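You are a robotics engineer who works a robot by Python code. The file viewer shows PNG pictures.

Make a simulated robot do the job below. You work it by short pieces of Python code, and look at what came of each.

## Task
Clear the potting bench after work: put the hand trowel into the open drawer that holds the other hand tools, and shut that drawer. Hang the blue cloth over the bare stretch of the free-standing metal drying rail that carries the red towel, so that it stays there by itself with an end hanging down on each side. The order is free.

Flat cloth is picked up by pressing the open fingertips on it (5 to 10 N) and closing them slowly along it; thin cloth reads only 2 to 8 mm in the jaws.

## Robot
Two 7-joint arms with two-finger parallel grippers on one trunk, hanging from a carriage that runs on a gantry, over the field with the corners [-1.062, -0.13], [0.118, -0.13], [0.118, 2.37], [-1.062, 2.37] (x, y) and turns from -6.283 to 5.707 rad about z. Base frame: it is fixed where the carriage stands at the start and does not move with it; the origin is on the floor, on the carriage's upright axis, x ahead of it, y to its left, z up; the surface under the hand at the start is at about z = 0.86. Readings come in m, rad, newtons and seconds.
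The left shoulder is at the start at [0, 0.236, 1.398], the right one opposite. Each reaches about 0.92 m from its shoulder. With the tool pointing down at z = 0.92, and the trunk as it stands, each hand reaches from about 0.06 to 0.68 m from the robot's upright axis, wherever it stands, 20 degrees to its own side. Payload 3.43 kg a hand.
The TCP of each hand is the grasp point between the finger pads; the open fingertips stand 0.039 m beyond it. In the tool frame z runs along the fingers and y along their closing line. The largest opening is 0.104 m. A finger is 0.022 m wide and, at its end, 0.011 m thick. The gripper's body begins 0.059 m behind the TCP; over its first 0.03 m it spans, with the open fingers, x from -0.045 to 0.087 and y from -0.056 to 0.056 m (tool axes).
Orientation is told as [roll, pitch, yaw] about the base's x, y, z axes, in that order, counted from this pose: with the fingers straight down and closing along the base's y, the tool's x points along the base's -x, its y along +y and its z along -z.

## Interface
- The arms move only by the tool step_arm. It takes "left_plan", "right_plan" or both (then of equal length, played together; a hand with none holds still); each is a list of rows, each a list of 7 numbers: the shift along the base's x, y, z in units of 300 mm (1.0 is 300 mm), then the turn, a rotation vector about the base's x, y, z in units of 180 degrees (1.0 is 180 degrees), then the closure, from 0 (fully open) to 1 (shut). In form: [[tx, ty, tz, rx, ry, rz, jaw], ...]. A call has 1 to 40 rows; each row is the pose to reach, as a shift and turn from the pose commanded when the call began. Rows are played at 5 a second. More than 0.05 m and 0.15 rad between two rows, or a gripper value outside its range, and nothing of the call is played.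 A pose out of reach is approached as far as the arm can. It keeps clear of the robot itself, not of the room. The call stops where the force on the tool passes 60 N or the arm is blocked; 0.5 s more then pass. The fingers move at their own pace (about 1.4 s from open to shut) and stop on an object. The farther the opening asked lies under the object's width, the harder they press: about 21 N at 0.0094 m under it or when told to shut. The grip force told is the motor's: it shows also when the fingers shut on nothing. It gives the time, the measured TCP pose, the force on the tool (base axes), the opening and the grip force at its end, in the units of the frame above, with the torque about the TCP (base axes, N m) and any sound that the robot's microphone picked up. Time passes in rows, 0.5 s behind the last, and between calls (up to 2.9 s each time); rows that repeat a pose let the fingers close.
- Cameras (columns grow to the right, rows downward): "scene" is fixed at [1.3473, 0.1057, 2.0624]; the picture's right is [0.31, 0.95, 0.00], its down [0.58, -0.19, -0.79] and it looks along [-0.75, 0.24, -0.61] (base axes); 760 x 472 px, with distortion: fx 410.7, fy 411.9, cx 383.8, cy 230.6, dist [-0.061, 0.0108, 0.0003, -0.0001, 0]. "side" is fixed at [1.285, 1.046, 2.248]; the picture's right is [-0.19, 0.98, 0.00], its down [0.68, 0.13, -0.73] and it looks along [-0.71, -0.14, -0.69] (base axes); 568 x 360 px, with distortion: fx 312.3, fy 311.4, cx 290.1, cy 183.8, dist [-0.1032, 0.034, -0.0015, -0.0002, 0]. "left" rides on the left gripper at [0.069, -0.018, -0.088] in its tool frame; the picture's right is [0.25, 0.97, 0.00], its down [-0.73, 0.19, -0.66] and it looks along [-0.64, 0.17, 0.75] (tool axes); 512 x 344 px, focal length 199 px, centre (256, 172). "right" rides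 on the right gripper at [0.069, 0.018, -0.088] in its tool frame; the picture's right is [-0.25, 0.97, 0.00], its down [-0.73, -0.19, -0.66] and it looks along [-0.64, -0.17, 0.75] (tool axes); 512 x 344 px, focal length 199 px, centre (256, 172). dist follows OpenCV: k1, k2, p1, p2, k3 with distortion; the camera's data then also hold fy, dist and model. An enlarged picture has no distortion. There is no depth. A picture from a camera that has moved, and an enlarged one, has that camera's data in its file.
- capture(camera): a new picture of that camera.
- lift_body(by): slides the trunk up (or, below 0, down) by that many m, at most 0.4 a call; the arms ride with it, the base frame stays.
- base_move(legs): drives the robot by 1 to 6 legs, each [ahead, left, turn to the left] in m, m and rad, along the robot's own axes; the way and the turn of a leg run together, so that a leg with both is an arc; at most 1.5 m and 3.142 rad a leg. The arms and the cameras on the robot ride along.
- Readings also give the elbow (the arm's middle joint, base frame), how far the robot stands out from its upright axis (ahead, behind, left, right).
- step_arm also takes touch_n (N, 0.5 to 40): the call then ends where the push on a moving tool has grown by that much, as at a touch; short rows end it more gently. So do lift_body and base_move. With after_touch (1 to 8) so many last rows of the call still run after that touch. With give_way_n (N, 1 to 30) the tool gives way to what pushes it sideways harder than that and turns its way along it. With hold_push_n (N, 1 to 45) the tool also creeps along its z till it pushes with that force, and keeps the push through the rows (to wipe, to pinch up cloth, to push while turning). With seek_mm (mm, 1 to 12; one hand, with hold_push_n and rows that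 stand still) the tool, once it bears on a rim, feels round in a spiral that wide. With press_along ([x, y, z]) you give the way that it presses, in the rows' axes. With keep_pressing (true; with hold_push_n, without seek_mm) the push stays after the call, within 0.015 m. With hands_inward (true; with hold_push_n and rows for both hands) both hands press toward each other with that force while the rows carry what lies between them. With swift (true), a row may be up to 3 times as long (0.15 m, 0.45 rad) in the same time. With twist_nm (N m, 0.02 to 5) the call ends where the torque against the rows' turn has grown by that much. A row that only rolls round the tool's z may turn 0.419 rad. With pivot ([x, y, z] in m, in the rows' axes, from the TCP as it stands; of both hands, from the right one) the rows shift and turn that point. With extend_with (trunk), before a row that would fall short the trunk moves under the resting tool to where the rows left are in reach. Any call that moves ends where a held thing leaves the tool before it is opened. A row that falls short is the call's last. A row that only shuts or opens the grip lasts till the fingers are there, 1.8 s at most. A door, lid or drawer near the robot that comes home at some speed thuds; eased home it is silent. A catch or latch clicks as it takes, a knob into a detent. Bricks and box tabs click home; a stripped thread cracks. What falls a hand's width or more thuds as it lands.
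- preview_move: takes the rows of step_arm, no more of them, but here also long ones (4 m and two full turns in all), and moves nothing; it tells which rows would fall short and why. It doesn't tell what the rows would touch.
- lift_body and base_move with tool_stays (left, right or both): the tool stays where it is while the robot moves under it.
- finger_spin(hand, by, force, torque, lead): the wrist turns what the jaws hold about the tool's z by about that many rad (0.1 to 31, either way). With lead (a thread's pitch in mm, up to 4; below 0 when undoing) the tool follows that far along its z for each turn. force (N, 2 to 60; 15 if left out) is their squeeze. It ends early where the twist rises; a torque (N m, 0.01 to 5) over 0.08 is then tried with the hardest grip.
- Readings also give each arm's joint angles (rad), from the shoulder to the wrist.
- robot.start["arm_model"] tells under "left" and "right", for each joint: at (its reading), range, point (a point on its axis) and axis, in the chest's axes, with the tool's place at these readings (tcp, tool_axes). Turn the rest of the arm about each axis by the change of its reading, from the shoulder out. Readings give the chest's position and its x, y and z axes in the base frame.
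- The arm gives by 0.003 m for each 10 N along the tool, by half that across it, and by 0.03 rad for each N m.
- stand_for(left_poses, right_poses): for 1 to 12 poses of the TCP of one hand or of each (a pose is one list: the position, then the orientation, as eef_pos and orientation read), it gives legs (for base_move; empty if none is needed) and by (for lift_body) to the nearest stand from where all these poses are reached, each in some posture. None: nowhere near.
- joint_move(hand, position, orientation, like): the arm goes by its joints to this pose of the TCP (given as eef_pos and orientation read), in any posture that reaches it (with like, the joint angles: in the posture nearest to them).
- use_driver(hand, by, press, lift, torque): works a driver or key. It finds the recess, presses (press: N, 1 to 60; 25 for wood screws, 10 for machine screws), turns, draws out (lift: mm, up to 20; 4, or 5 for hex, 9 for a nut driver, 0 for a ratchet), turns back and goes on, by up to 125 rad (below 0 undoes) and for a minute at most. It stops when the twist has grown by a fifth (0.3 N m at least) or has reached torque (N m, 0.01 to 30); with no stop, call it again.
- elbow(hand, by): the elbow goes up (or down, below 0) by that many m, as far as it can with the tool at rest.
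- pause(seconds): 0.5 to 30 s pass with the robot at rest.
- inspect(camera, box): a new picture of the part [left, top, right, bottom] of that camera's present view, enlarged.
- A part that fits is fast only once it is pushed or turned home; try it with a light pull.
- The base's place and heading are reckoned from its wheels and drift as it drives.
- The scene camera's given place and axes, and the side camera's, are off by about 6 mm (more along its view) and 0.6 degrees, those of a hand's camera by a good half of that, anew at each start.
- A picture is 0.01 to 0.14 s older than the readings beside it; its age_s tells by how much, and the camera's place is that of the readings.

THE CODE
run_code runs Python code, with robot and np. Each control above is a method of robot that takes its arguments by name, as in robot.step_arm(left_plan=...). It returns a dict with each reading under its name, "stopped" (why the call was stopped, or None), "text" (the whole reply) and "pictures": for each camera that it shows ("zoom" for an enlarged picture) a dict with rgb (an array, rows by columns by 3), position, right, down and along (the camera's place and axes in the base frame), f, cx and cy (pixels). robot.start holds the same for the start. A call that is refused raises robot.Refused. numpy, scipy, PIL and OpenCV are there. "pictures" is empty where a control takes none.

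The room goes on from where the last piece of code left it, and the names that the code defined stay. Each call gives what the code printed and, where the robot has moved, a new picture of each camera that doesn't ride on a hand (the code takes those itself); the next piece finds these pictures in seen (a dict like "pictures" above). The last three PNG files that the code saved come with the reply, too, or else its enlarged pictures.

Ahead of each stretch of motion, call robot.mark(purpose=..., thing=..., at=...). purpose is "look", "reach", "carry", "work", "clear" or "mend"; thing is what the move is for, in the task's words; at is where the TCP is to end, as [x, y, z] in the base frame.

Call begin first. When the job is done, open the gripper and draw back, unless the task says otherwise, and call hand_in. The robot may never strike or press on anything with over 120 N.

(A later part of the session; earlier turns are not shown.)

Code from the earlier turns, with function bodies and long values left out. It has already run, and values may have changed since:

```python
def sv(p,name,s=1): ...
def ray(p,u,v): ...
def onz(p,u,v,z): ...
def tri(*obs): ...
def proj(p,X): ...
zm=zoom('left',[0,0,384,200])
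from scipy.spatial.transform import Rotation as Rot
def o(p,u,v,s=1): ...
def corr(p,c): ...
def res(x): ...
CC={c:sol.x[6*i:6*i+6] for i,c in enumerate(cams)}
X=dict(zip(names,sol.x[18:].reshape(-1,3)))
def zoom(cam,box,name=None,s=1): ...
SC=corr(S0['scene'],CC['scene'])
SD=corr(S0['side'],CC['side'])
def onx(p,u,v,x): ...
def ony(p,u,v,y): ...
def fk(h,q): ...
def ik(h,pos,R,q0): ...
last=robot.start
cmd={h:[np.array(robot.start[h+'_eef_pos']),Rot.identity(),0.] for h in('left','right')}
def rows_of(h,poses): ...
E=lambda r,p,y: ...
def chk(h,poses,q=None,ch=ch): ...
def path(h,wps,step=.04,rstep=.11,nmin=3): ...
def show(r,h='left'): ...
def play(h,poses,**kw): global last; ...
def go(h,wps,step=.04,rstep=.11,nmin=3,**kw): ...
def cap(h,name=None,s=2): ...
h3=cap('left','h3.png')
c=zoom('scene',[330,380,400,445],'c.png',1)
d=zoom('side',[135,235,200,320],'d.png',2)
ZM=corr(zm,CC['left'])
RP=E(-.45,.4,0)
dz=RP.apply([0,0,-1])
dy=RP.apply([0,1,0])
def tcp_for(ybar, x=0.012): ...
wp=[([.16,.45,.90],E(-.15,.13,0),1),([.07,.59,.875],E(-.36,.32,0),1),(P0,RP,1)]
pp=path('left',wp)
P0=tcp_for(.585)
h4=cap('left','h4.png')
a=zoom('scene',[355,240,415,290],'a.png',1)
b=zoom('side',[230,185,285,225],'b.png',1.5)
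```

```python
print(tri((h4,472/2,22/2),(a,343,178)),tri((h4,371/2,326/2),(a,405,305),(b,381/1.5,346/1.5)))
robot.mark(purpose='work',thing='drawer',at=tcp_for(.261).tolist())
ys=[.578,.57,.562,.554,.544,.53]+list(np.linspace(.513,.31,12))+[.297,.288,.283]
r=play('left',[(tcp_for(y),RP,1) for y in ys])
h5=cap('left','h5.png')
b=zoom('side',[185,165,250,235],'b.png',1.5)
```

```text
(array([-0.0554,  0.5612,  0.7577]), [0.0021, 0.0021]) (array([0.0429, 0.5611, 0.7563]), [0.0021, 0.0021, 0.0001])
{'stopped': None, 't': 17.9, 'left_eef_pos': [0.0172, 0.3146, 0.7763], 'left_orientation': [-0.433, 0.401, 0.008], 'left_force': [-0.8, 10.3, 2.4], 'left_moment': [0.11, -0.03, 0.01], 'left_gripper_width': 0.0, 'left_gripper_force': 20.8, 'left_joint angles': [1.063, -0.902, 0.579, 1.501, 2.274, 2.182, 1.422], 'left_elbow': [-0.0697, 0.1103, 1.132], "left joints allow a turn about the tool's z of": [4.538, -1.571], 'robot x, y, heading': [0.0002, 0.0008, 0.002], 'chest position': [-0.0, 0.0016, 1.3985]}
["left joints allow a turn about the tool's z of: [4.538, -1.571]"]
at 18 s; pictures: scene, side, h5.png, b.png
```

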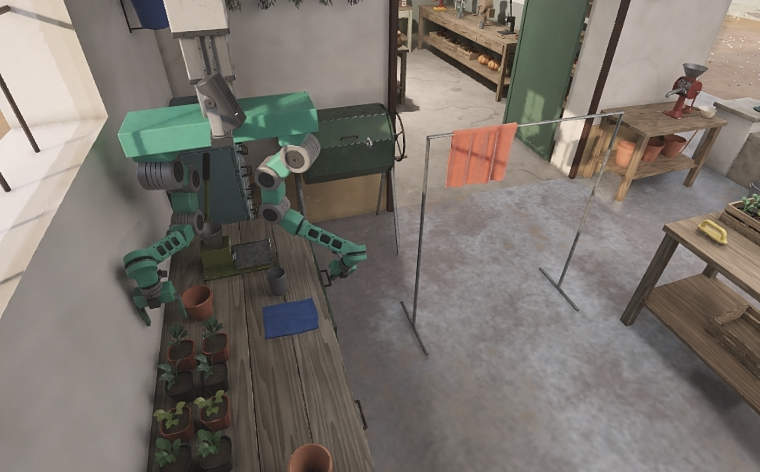

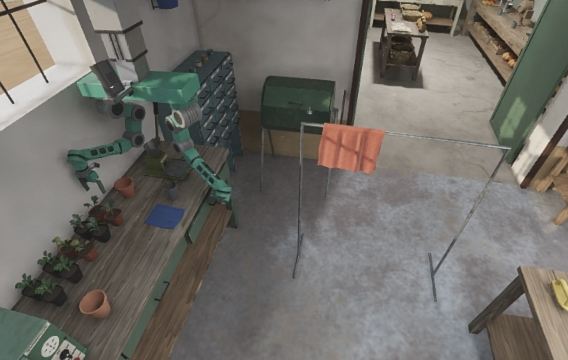

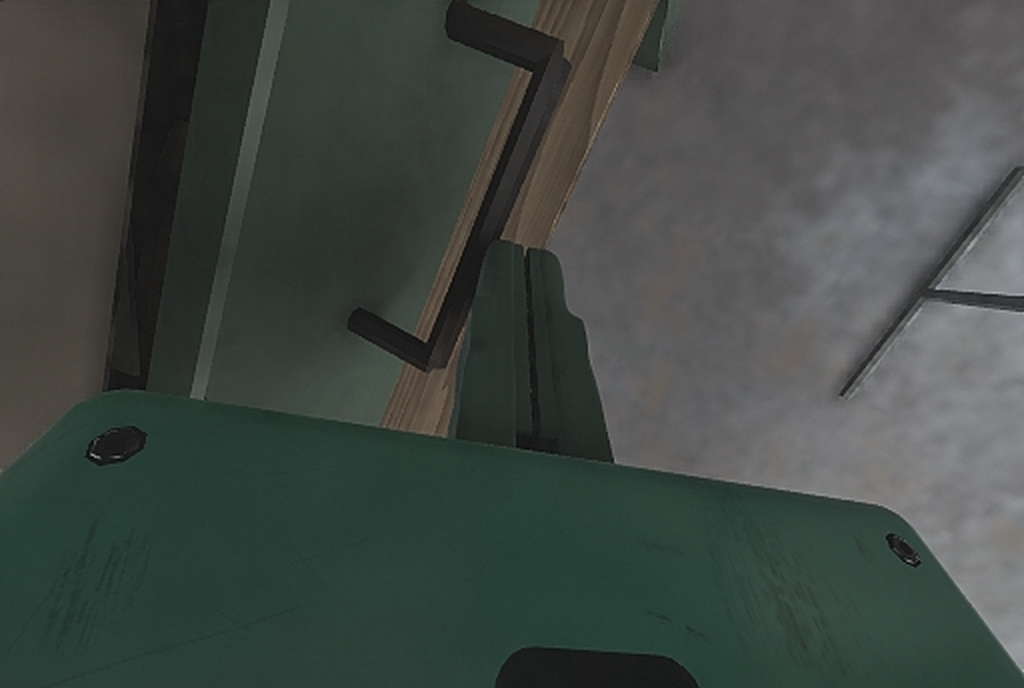

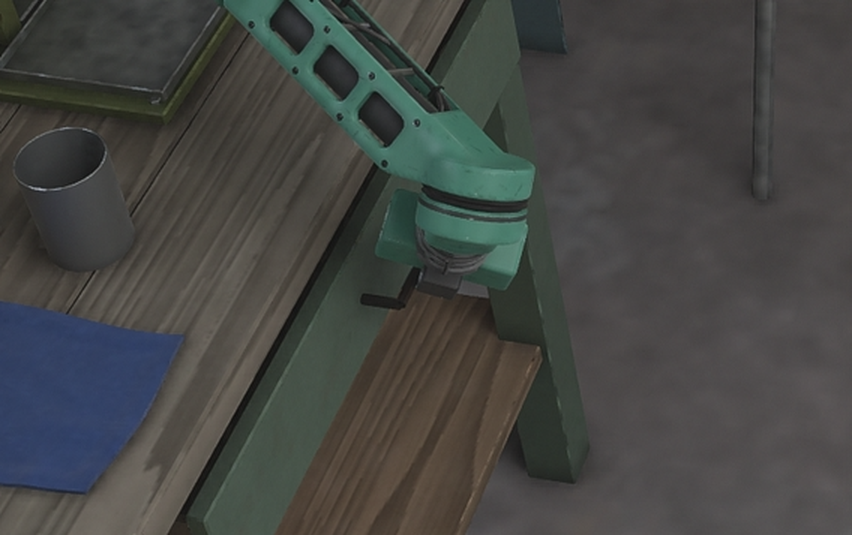

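```python
print(tri((h5,432/2,358/2),(b,402/1.5,302/1.5)))
r=play('left',[(tcp_for(y),RP,1) for y in np.arange(.279,.2425,-.004)],touch_n=9)
h6=cap('left','h6.png')
b=zoom('side',[165,195,235,270],'b.png',2)
```

```text
(array([0.0437, 0.2911, 0.7581]), [0.0005, 0.0005])
{'stopped': "stopped in row 10 (left hand): the force on the tool changed by as much as was asked; the commanded pose now lies on the row's line, as far along as the tool got", 't': 20.6, 'left_eef_pos': [0.0191, 0.2854, 0.7761], 'left_orientation': [-0.419, 0.409, 0.004], 'left_force': [-3.5, 8.9, -0.5], 'left_moment': [0.15, 0.08, -0.08], 'left_gripper_width': 0.0, 'left_gripper_force': 20.7, 'left_joint angles': [0.948, -0.956, 0.52, 1.607, 2.328, 2.169, 1.532], 'left_elbow': [-0.0993, 0.0997, 1.1354], "left joints allow a turn about the tool's z of": [4.538, -1.396], 'robot x, y, heading': [0.0002, 0.0007, 0.002], 'chest position': [0.0002, 0.0009, 1.3916]}
["left joints allow a turn about the tool's z of: [4.538, -1.396]", 'heard: thud', "stopped in row 10 (left hand): the force on the tool changed by as much as was asked; the commanded pose now lies on the row's line, as far along as the tool got"]
at 21 s; pictures: scene, side, h6.png, b.png
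```

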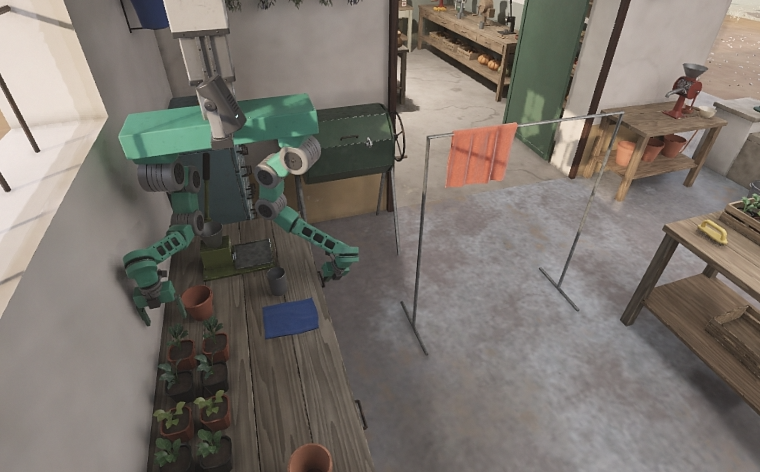

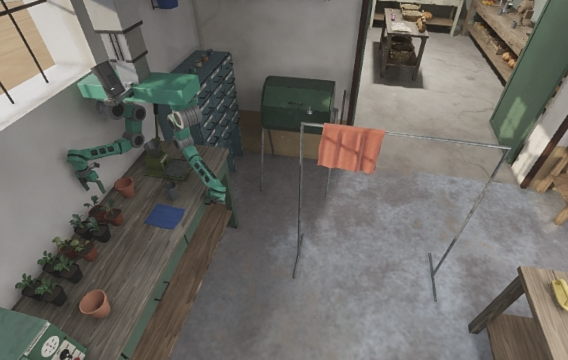

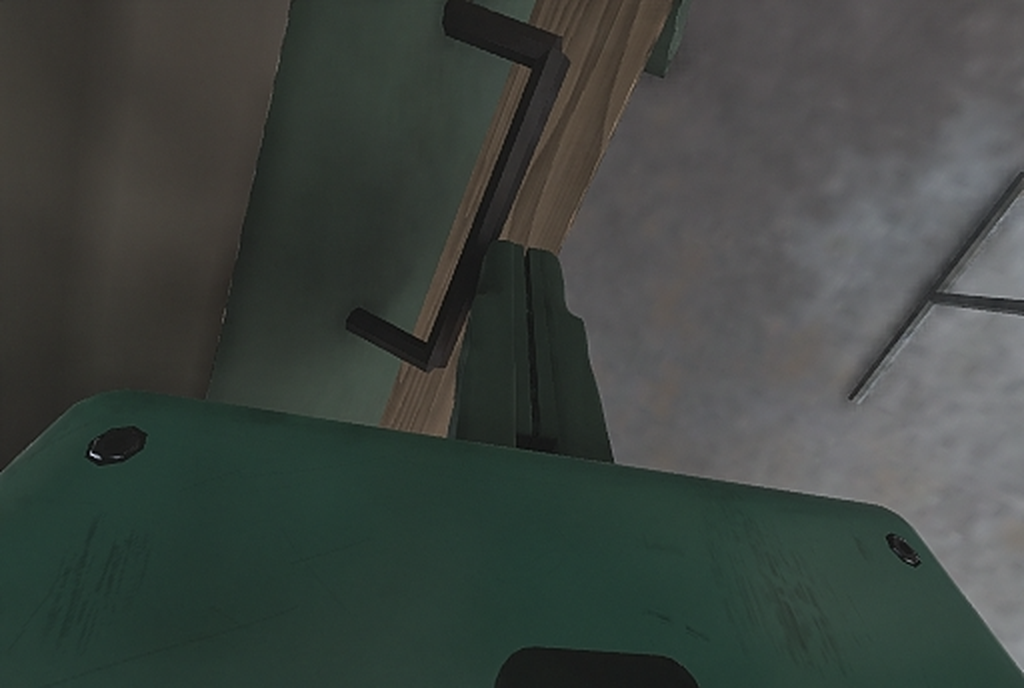

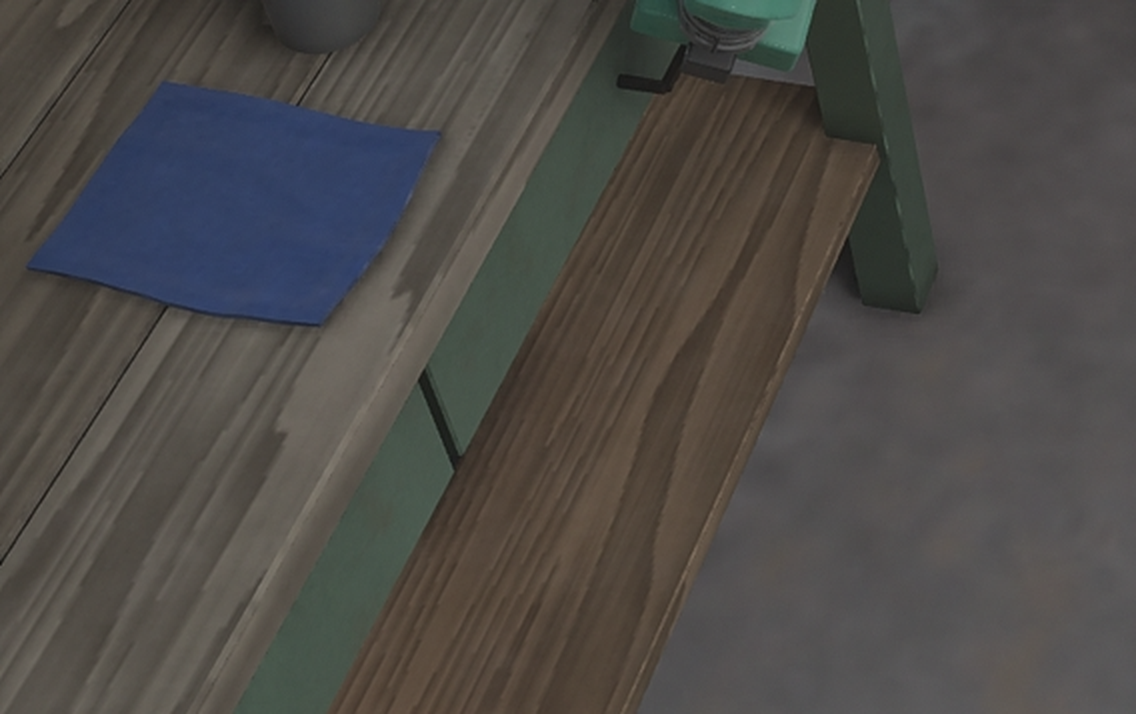

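```python
print('handle',tri((h6,432/2,358/2),(b,666/2,86/2)))
a=zoom('scene',[255,295,325,342])
for u,v in[(907,36),(965,200),(988,290),(997,400),(1000,484),(160,187),(175,400),(196,662)]: print(onz(a,u/1.5,v/1.5,.864))
RC=E(0,0,-.03);G=np.array([.277,.155,.912])
wp=[([.04,.325,.815],E(-.38,.35,0),1),([.15,.30,.935],E(-.17,.15,0),.7),([.255,.185,.95],E(-.02,.02,-.03),.53),(G,RC,.53)]
chk('left',[(p,r) for p,r,_ in wp])
pv=robot.preview_move(left_plan=rows_of('left',path('left',wp)))['text'];print(pv)
if 'every row' in pv:
    robot.mark(purpose='reach',thing='blue cloth',at=[.277,.155,.902])
    r=go('left',wp,step=.035)
    h7=cap('left','h7.png')
    a=zoom('scene',[255,285,335,342],'a.png',1.5)
    b=zoom('side',[135,190,200,235],'b.png',2)
```

```text
handle (array([0.0444, 0.2594, 0.7567]), [0.0013, 0.0013])
[0.1991 0.1916 0.864 ]
[0.2612 0.1956 0.864 ]
[0.2932 0.1955 0.864 ]
[0.3295 0.1909 0.864 ]
[0.3561 0.1865 0.864 ]
[ 0.1929 -0.0038  0.864 ]
[ 0.2665 -0.0064  0.864 ]
[ 0.3504 -0.0087  0.864 ]
[0.04  0.325 0.815] err 0.000 [ 1.   -0.96  0.61  1.64  2.25  2.27  1.39] j3 [-0.07  0.12  1.31] elb [-0.08  0.11  1.14] wr [0.11 0.4  1.  ]
[0.15  0.3   0.935] err 0.000 [ 0.51 -1.07  0.67  2.04  2.35  2.35  1.79] j3 [-0.12  0.17  1.32] elb [-0.15  0.15  1.16] wr [0.18 0.34 1.14]
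[0.255 0.185 0.95 ] err 0.000 [-0.18 -0.81  0.62  1.98  2.35  2.26  2.48] j3 [-0.12  0.26  1.29] elb [-0.11  0.26  1.12] wr [0.26 0.19 1.16]
[0.277 0.155 0.912] err 0.000 [-0.28 -0.69  0.55  1.87  2.41  2.13  2.66] j3 [-0.1   0.26  1.27] elb [-0.09  0.26  1.11] wr [0.28 0.15 1.13]
every row is in reach
{'stopped': None, 't': 23.9, 'left_eef_pos': [0.2775, 0.1493, 0.9105], 'left_orientation': [-0.006, -0.005, -0.03], 'left_force': [0.6, 0.1, -0.9], 'left_moment': [-0.02, -0.01, 0.0], 'left_gripper_width': 0.0491, 'left_gripper_force': 0.1, 'left_joint angles': [-0.298, -0.667, 0.511, 1.895, 2.4, 2.152, 2.663], 'left_elbow': [-0.0833, 0.2611, 1.097], "left joints allow a turn about the tool's z of": [5.76, -0.349], 'robot x, y, heading': [0.0002, 0.0008, 0.002], 'chest position': [0.0004, 0.0011, 1.3906]}
["left joints allow a turn about the tool's z of: [5.76, -0.349]"]
at 24 s; pictures: scene, side, h7.png, a.png, b.png
```

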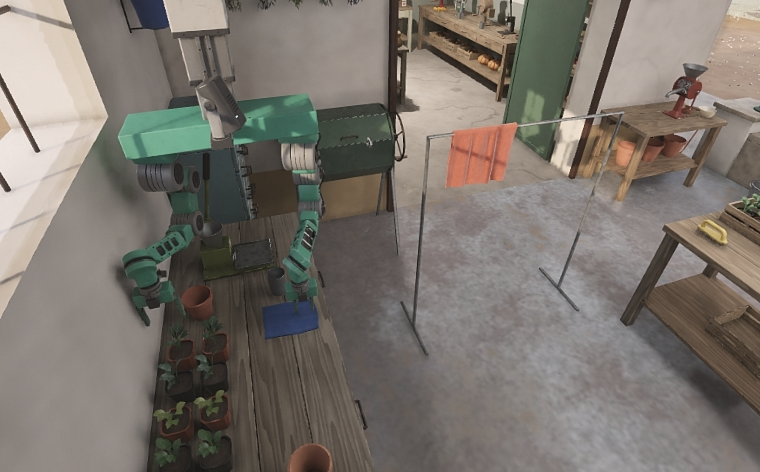

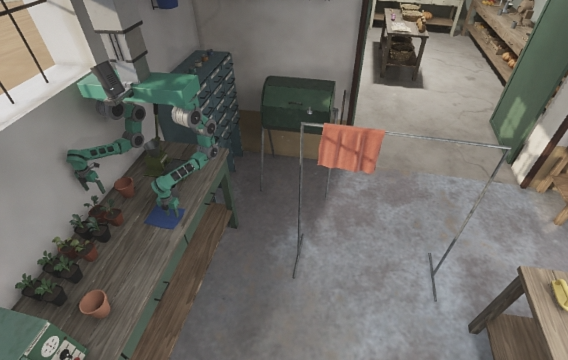

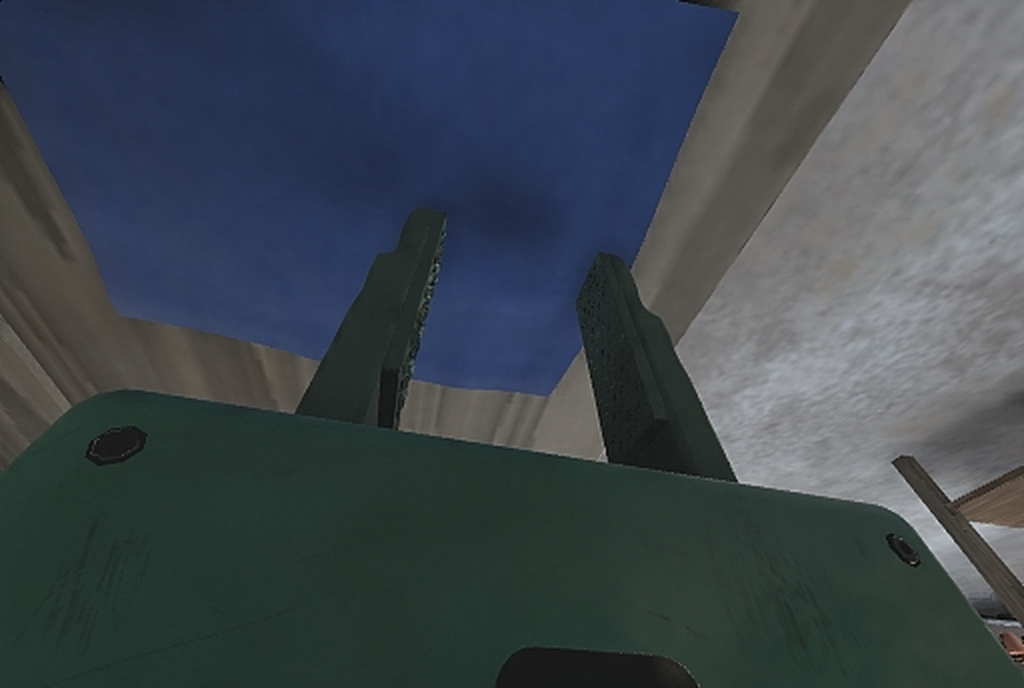

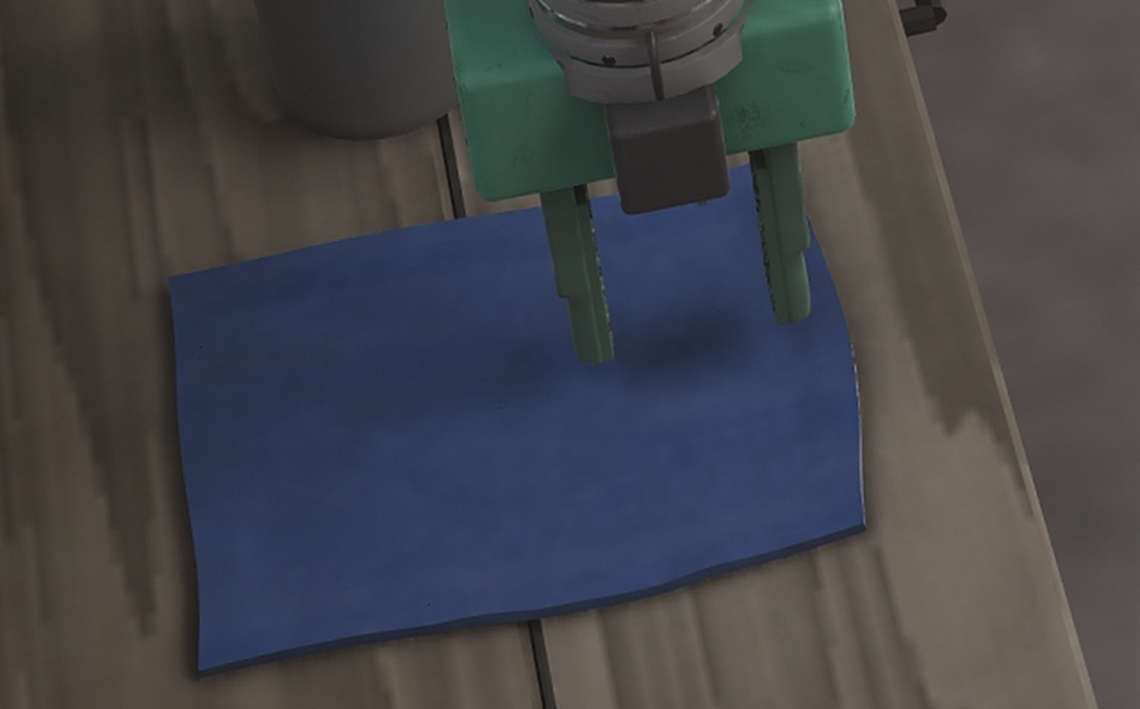

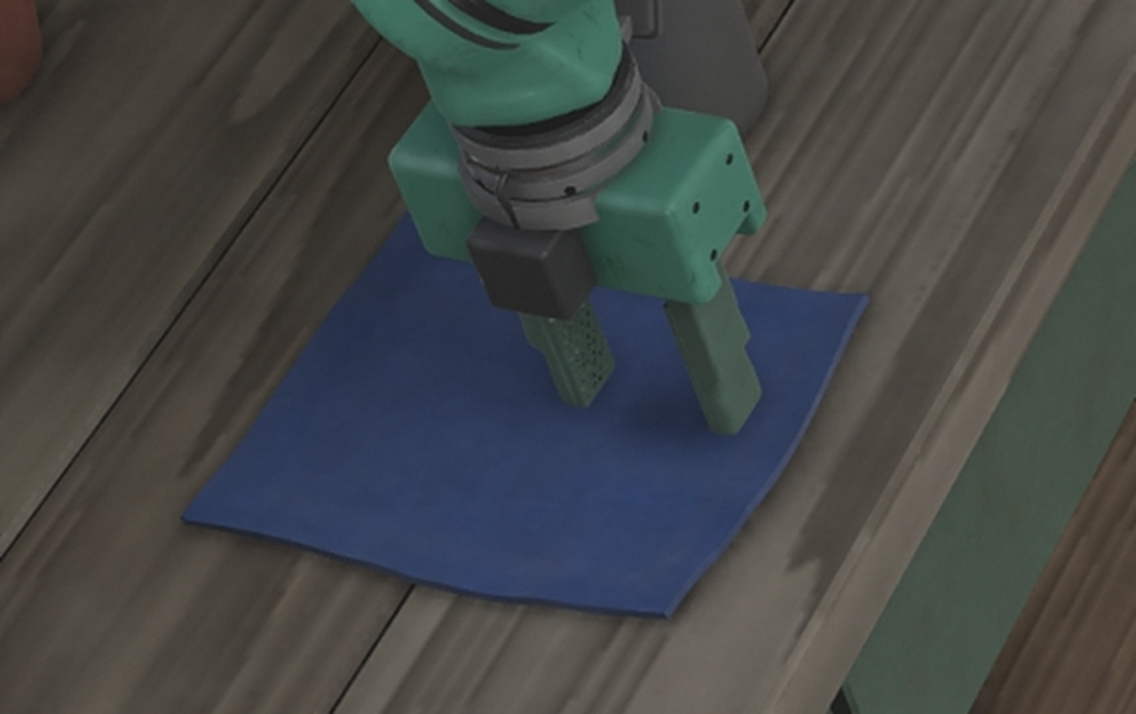

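```python
def sync(h,r=None):
    r=r or last
    cmd[h][0]=np.array(r[h+'_eef_pos']);cmd[h][1]=Rot.from_euler('xyz',r[h+'_orientation'])
sync('left')
print(onz(h7,632/2,268/2,.864),onz(h7,738/2,14/2,.864),onz(h7,548/2,396/2,.864))
P=cmd['left'][0]+[0,.006,0]
robot.mark(purpose='reach',thing='blue cloth',at=[.277,.155,.902])
poses=[(P,RC,.53)]*7+[(P,RC,j) for j in np.linspace(.57,1,12)]+[(P,RC,1)]*2
r=play('left',poses,hold_push_n=7)
h7=cap('left','h7.png')
a=zoom('scene',[255,285,335,342],'a.png',1.5)
b=zoom('side',[135,190,200,235],'b.png',2)
```

```text
[0.2746 0.1962 0.864 ] [0.1991 0.1916 0.864 ] [0.3525 0.1857 0.864 ]
{'stopped': None, 't': 72.2, 'left_eef_pos': [0.2807, 0.1557, 0.8848], 'left_orientation': [-0.008, -0.007, -0.029], 'left_force': [-0.2, -0.3, 6.5], 'left_mean force': [-0.28, 0.07, 6.69], 'left_moment': [0.01, 0.04, -0.04], 'left_gripper_width': 0.0043, 'left_gripper_force': 21.2, 'left_joint angles': [-0.278, -0.644, 0.457, 1.864, 2.457, 2.053, 2.7], 'left_elbow': [-0.0846, 0.2602, 1.0978], "left joints allow a turn about the tool's z of": [5.76, -0.175], 'robot x, y, heading': [0.0002, 0.0008, 0.002], 'chest position': [0.0005, 0.0011, 1.3906]}
["left joints allow a turn about the tool's z of: [5.76, -0.175]"]
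at 72 s; pictures: scene, side, h7.png, a.png, b.png
```

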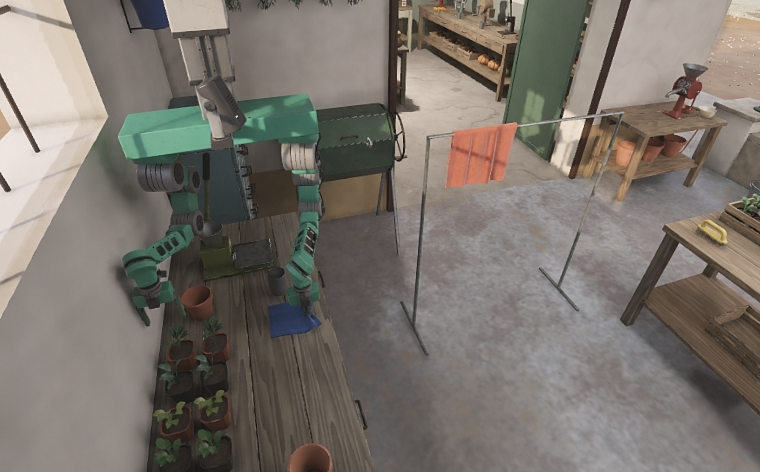

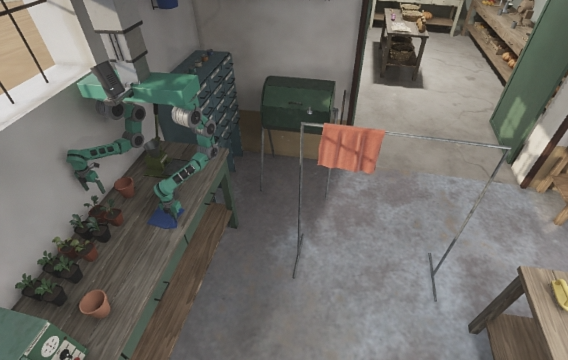

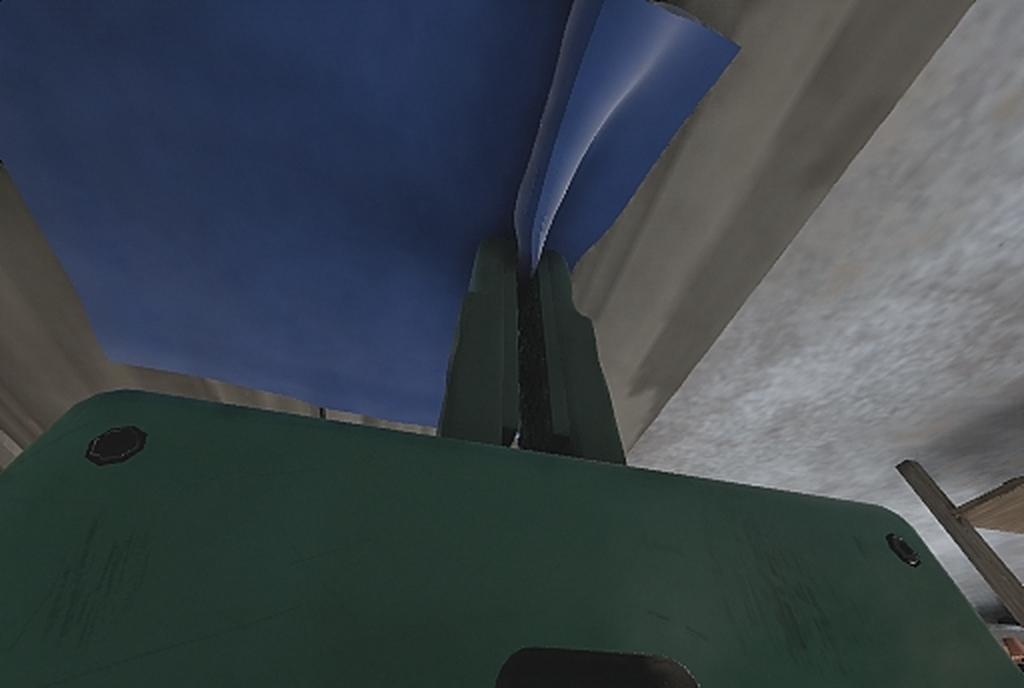

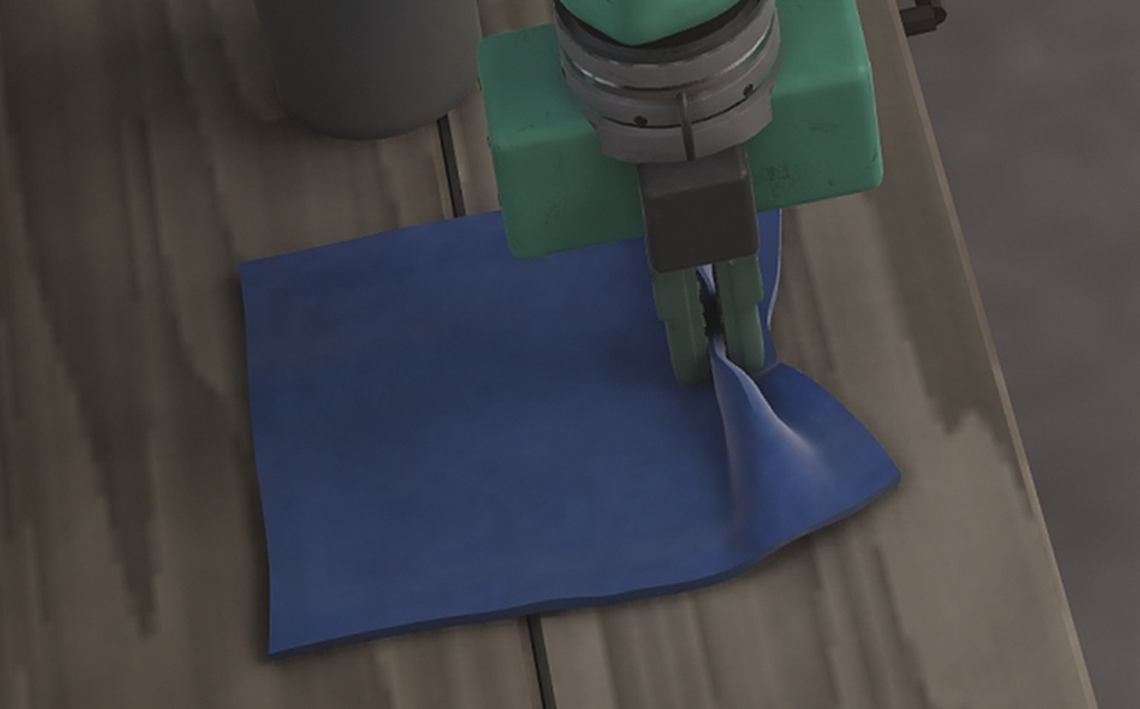

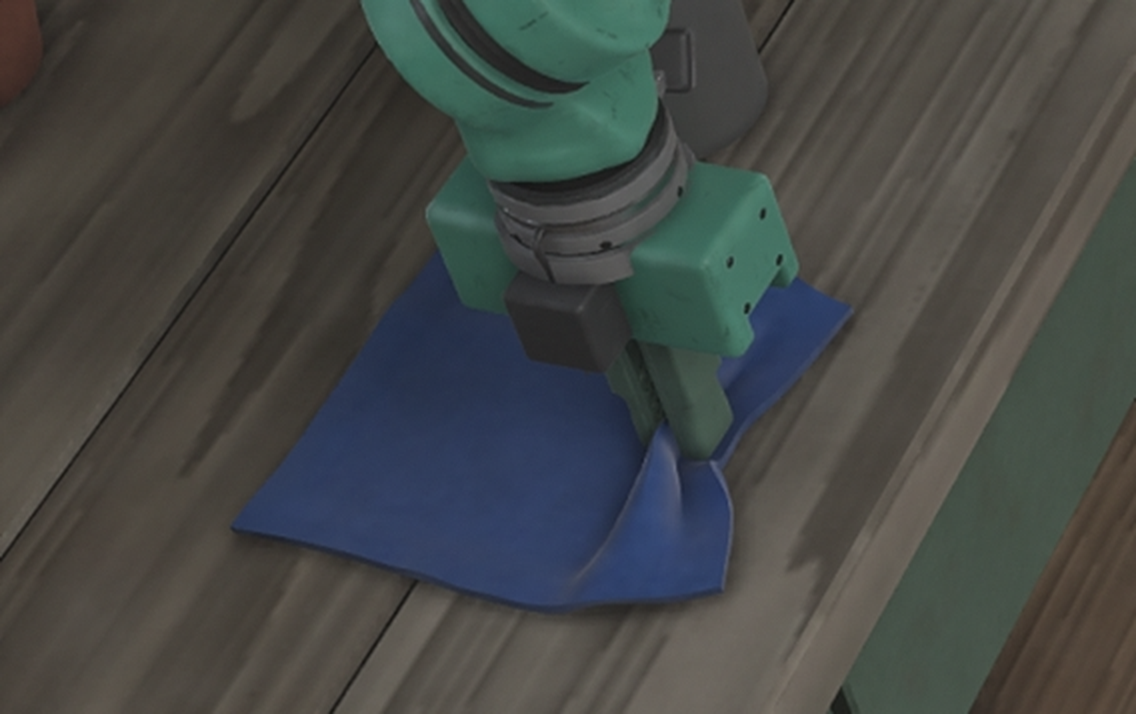

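```python
print(tri((a,745/1.5,375/1.5),(b,693/2,459/2)))
print('corner',tri((a,270/1.5,654/1.5),(b,232/2,525/2)),tri((a,270/1.5,654/1.5),(b,232/2,525/2),(h7,109/2,361/2)))
print('corner2',tri((b,853/2,307/2),(h7,741/2,46/2)),onz(b,853/2,307/2,.864))
print(fk('left',last['left_joint angles'])[0]+last['chest position'])
print(h7['position'],last['text'])
e=zoom('side',[135,85,185,160],'e.png',1.5)
f=zoom('scene',[185,140,245,235],'f.png',1.2)
```

```text
(array([0.2873, 0.1625, 0.8635]), [0.0001, 0.0001])
corner (array([0.3502, 0.0114, 0.8641]), [0.0005, 0.0005]) (array([0.3478, 0.0104, 0.8607]), [0.0008, 0.0015, 0.0009])
corner2 (array([0.2059, 0.1885, 0.8644]), [0.0002, 0.0002]) [0.2058 0.1882 0.864 ]
[0.279  0.1562 0.8836]
[0.2081 0.1404 0.9699] t: 72.2
left_eef_pos: [0.2807, 0.1557, 0.8848]
left_orientation: [-0.008, -0.007, -0.029]
left_force: [-0.2, -0.3, 6.5]
left_mean force: [-0.28, 0.07, 6.69]
left_moment: [0.01, 0.04, -0.04]
left_gripper_width: 0.0043
left_gripper_force: 21.2
left_joint angles: [-0.278, -0.644, 0.457, 1.864, 2.457, 2.053, 2.7]
left_elbow: [-0.0846, 0.2602, 1.0978]
right_eef_pos: [0.2933, -0.3111, 1.0441]
right_orientation: [-0.002, -0.001, 0.0]
right_force: [0.1, 0.0, 0.3]
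right_mean force: [0.0, -0.02, -0.01]
right_moment: [0.03, 0.03, -0.03]
right_gripper_width: 0.1043
right_gripper_force: 0.1
right_joint angles: [0.25, -0.916, 1.124, 1.772, 2.066, 2.615, 1.815]
right_elbow: [-0.0582, -0.2186, 1.1416]
left joints allow a turn about the tool's z of: [5.76, -0.175]
trunk travel left (down, up): [-0.405, 0.235]
robot x, y, heading: [0.0002, 0.0008, 0.002]
stands out: [0.35, 0.208, 0.333, 0.377]
chest position: [0.0005, 0.0011, 1.3906]
chest axes: [[1.0, 0.0, 0.0002], [0.0, 1.0, 0.0], [-0.0002, 0.0, 1.0]]
at 72 s; pictures: e.png, f.png
```

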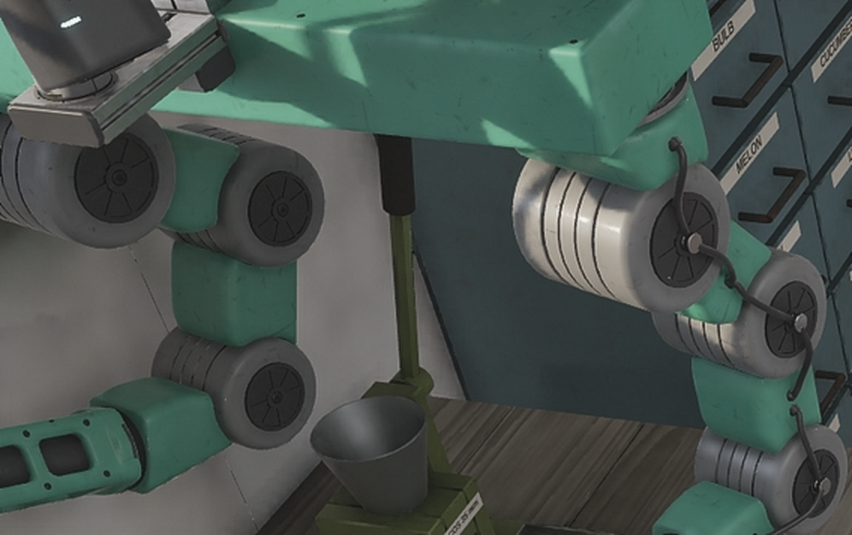

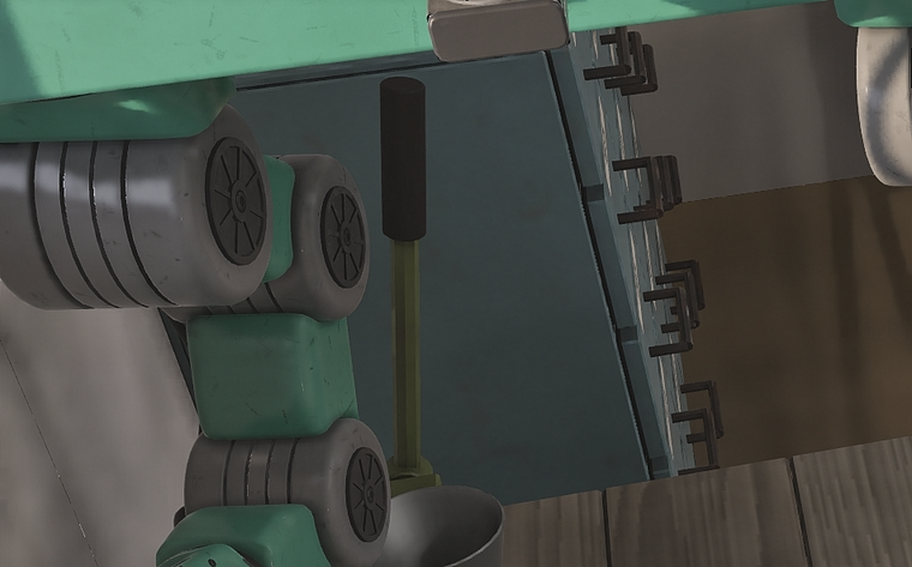

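```python
RH=E(0,0,-np.pi/2)
sync('left')
wp=[([.281,.15,.96],E(0,0,-.03),1),([.30,.17,1.06],E(0,0,-.45),1),([.34,.236,1.17],RH,1)]
chk('left',[(p,r) for p,r,_ in wp])
pv=robot.preview_move(left_plan=rows_of('left',path('left',wp,step=.022)))['text'];print(pv)
if 'every row' in pv:
    robot.mark(purpose='carry',thing='blue cloth',at=[-.145,1.6,1.325])
    r=go('left',wp,step=.022)
    h8=cap('left','h8.png')
    def zat(cam,P,w,name,s):
        u,v=proj(SC if cam=='scene' else SD,P);return zoom(cam,[int(u-w),int(v-w*.62),int(u+w),int(v+w*.62)],name,s)
    P=np.array(r['left_eef_pos'])-[0,0,.06]
    a=zat('scene',P,62,'a.png',1.5);b=zat('side',P,46,'b.png',2)
```

```text
[0.281 0.15  0.96 ] err 0.000 [-0.3  -0.7   0.63  1.92  2.28  2.33  2.55] j3 [-0.1   0.27  1.27] elb [-0.08  0.26  1.11] wr [0.28 0.15 1.17]
[0.3  0.17 1.06] err 0.000 [-0.22 -0.95  1.22  1.72  2.06  2.62  1.82] j3 [-0.13  0.26  1.3 ] elb [-0.05  0.25  1.16] wr [0.3  0.17 1.27]
[0.34  0.236 1.17 ] err 0.094 [ 0.   -1.04  1.66  1.53  1.84  2.86  0.27] j3 [-0.14  0.24  1.32] elb [-0.01  0.24  1.21] wr [0.32 0.24 1.38]
left hand would fall short: row 15, 16, 17, 18, 19, 20 (row 15: joint 3, 6 at its end (1 is at the shoulder); short by 0.005 m and 0.035 rad; the last pose is in reach with the trunk moved by 0.05 m; with extend_with the robot looks for a place from which the rows are in reach)
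at 72 s; pictures: scene, side
```

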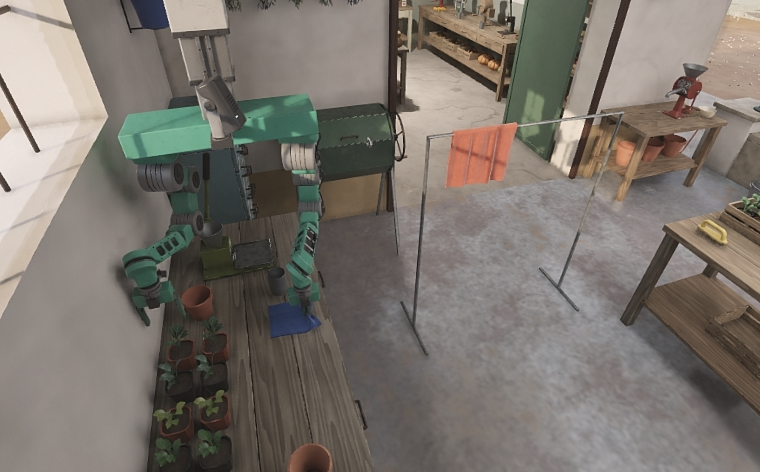

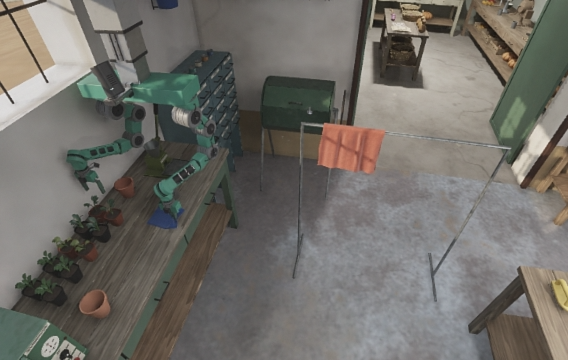

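```python
def RT(t,yaw=-np.pi/2): return Rot.from_rotvec([0,-t,0])*E(0,0,yaw)   # t>0: fingers lean forward (+x)
CH=np.array([0,0,1.62])
for t in(0,.2,.4,.6,.9):
    out=[]
    for rr in(.3,.36,.42,.48,.54,.6,.66):
        q=np.array([0,-.9,1.2,1.6,2.0,2.6,.4]);zmax=None
        for z in np.arange(1.26,1.7,.01):
            q,e=ik('left',np.array([rr,.236,z])-CH,RT(t).as_matrix(),q)
            if e>.004: break
            zmax=round(z,2)
        out.append((rr,zmax and float(zmax)))
    print(t,out)
```

```text
0 [(0.3, 1.35), (0.36, 1.35), (0.42, 1.37), (0.48, 1.4), (0.54, 1.5), (0.6, 1.54), (0.66, 1.65)]
0.2 [(0.3, 1.41), (0.36, 1.42), (0.42, 1.44), (0.48, 1.47), (0.54, 1.56), (0.6, 1.66), (0.66, 1.69)]
0.4 [(0.3, 1.49), (0.36, 1.5), (0.42, 1.51), (0.48, 1.55), (0.54, 1.66), (0.6, 1.69), (0.66, 1.69)]
0.6 [(0.3, 1.57), (0.36, 1.57), (0.42, 1.59), (0.48, 1.64), (0.54, 1.69), (0.6, 1.69), (0.66, 1.69)]
0.9 [(0.3, None), (0.36, None), (0.42, 1.69), (0.48, 1.69), (0.54, 1.69), (0.6, 1.69), (0.66, 1.69)]
at 72 s; pictures: none, as the robot has not moved
```

```python
wp=[([.281,.15,.96],E(0,0,-.03),1),([.305,.175,1.07],RT(.1,-.6),1),([.36,.236,1.185],RT(.3),1)]
chk('left',[(p,r) for p,r,_ in wp])
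def zat(cam,P,w,name,s):
    u,v=proj(SC if cam=='scene' else SD,P);return zoom(cam,[int(u-w),int(v-w*.62),int(u+w),int(v+w*.62)],name,s)
pv=robot.preview_move(left_plan=rows_of('left',path('left',wp,step=.022)))['text'];print(pv)
if 'every row' in pv:
    robot.mark(purpose='carry',thing='blue cloth',at=[-.145,1.6,1.325])
    r=go('left',wp,step=.022)
    h8=cap('left','h8.png')
    P=np.array(r['left_eef_pos'])-[0,0,.06]
    a=zat('scene',P,62,'a.png',1.5);b=zat('side',P,46,'b.png',2)
```

```text
[0.281 0.15  0.96 ] err 0.000 [-0.3  -0.7   0.63  1.92  2.28  2.33  2.55] j3 [-0.1   0.27  1.27] elb [-0.08  0.26  1.11] wr [0.28 0.15 1.17]
[0.305 0.175 1.07 ] err 0.000 [-0.21 -0.92  1.1   1.86  2.12  2.52  1.74] j3 [-0.13  0.26  1.3 ] elb [-0.06  0.25  1.15] wr [0.28 0.18 1.28]
[0.36  0.236 1.185] err 0.000 [ 0.   -1.04  1.56  1.7   2.18  2.47  0.61] j3 [-0.14  0.24  1.32] elb [-0.03  0.24  1.19] wr [0.3  0.24 1.39]
every row is in reach
{'stopped': None, 't': 76.6, 'left_eef_pos': [0.3573, 0.2345, 1.1812], 'left_orientation': [0.305, 0.004, -1.569], 'left_force': [-0.5, 0.7, -0.2], 'left_moment': [-0.02, 0.0, 0.06], 'left_gripper_width': 0.0043, 'left_gripper_force': 21.0, 'left_joint angles': [-0.003, -0.958, 1.461, 1.756, 2.108, 2.555, 0.546], 'left_elbow': [-0.0199, 0.2353, 1.1774], "left joints allow a turn about the tool's z of": [3.665, -2.618], 'robot x, y, heading': [0.0002, 0.0008, 0.002], 'chest position': [0.0004, 0.0011, 1.391]}
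["left joints allow a turn about the tool's z of: [3.665, -2.618]"]
at 78 s; pictures: scene, side, h8.png, a.png, b.png
```

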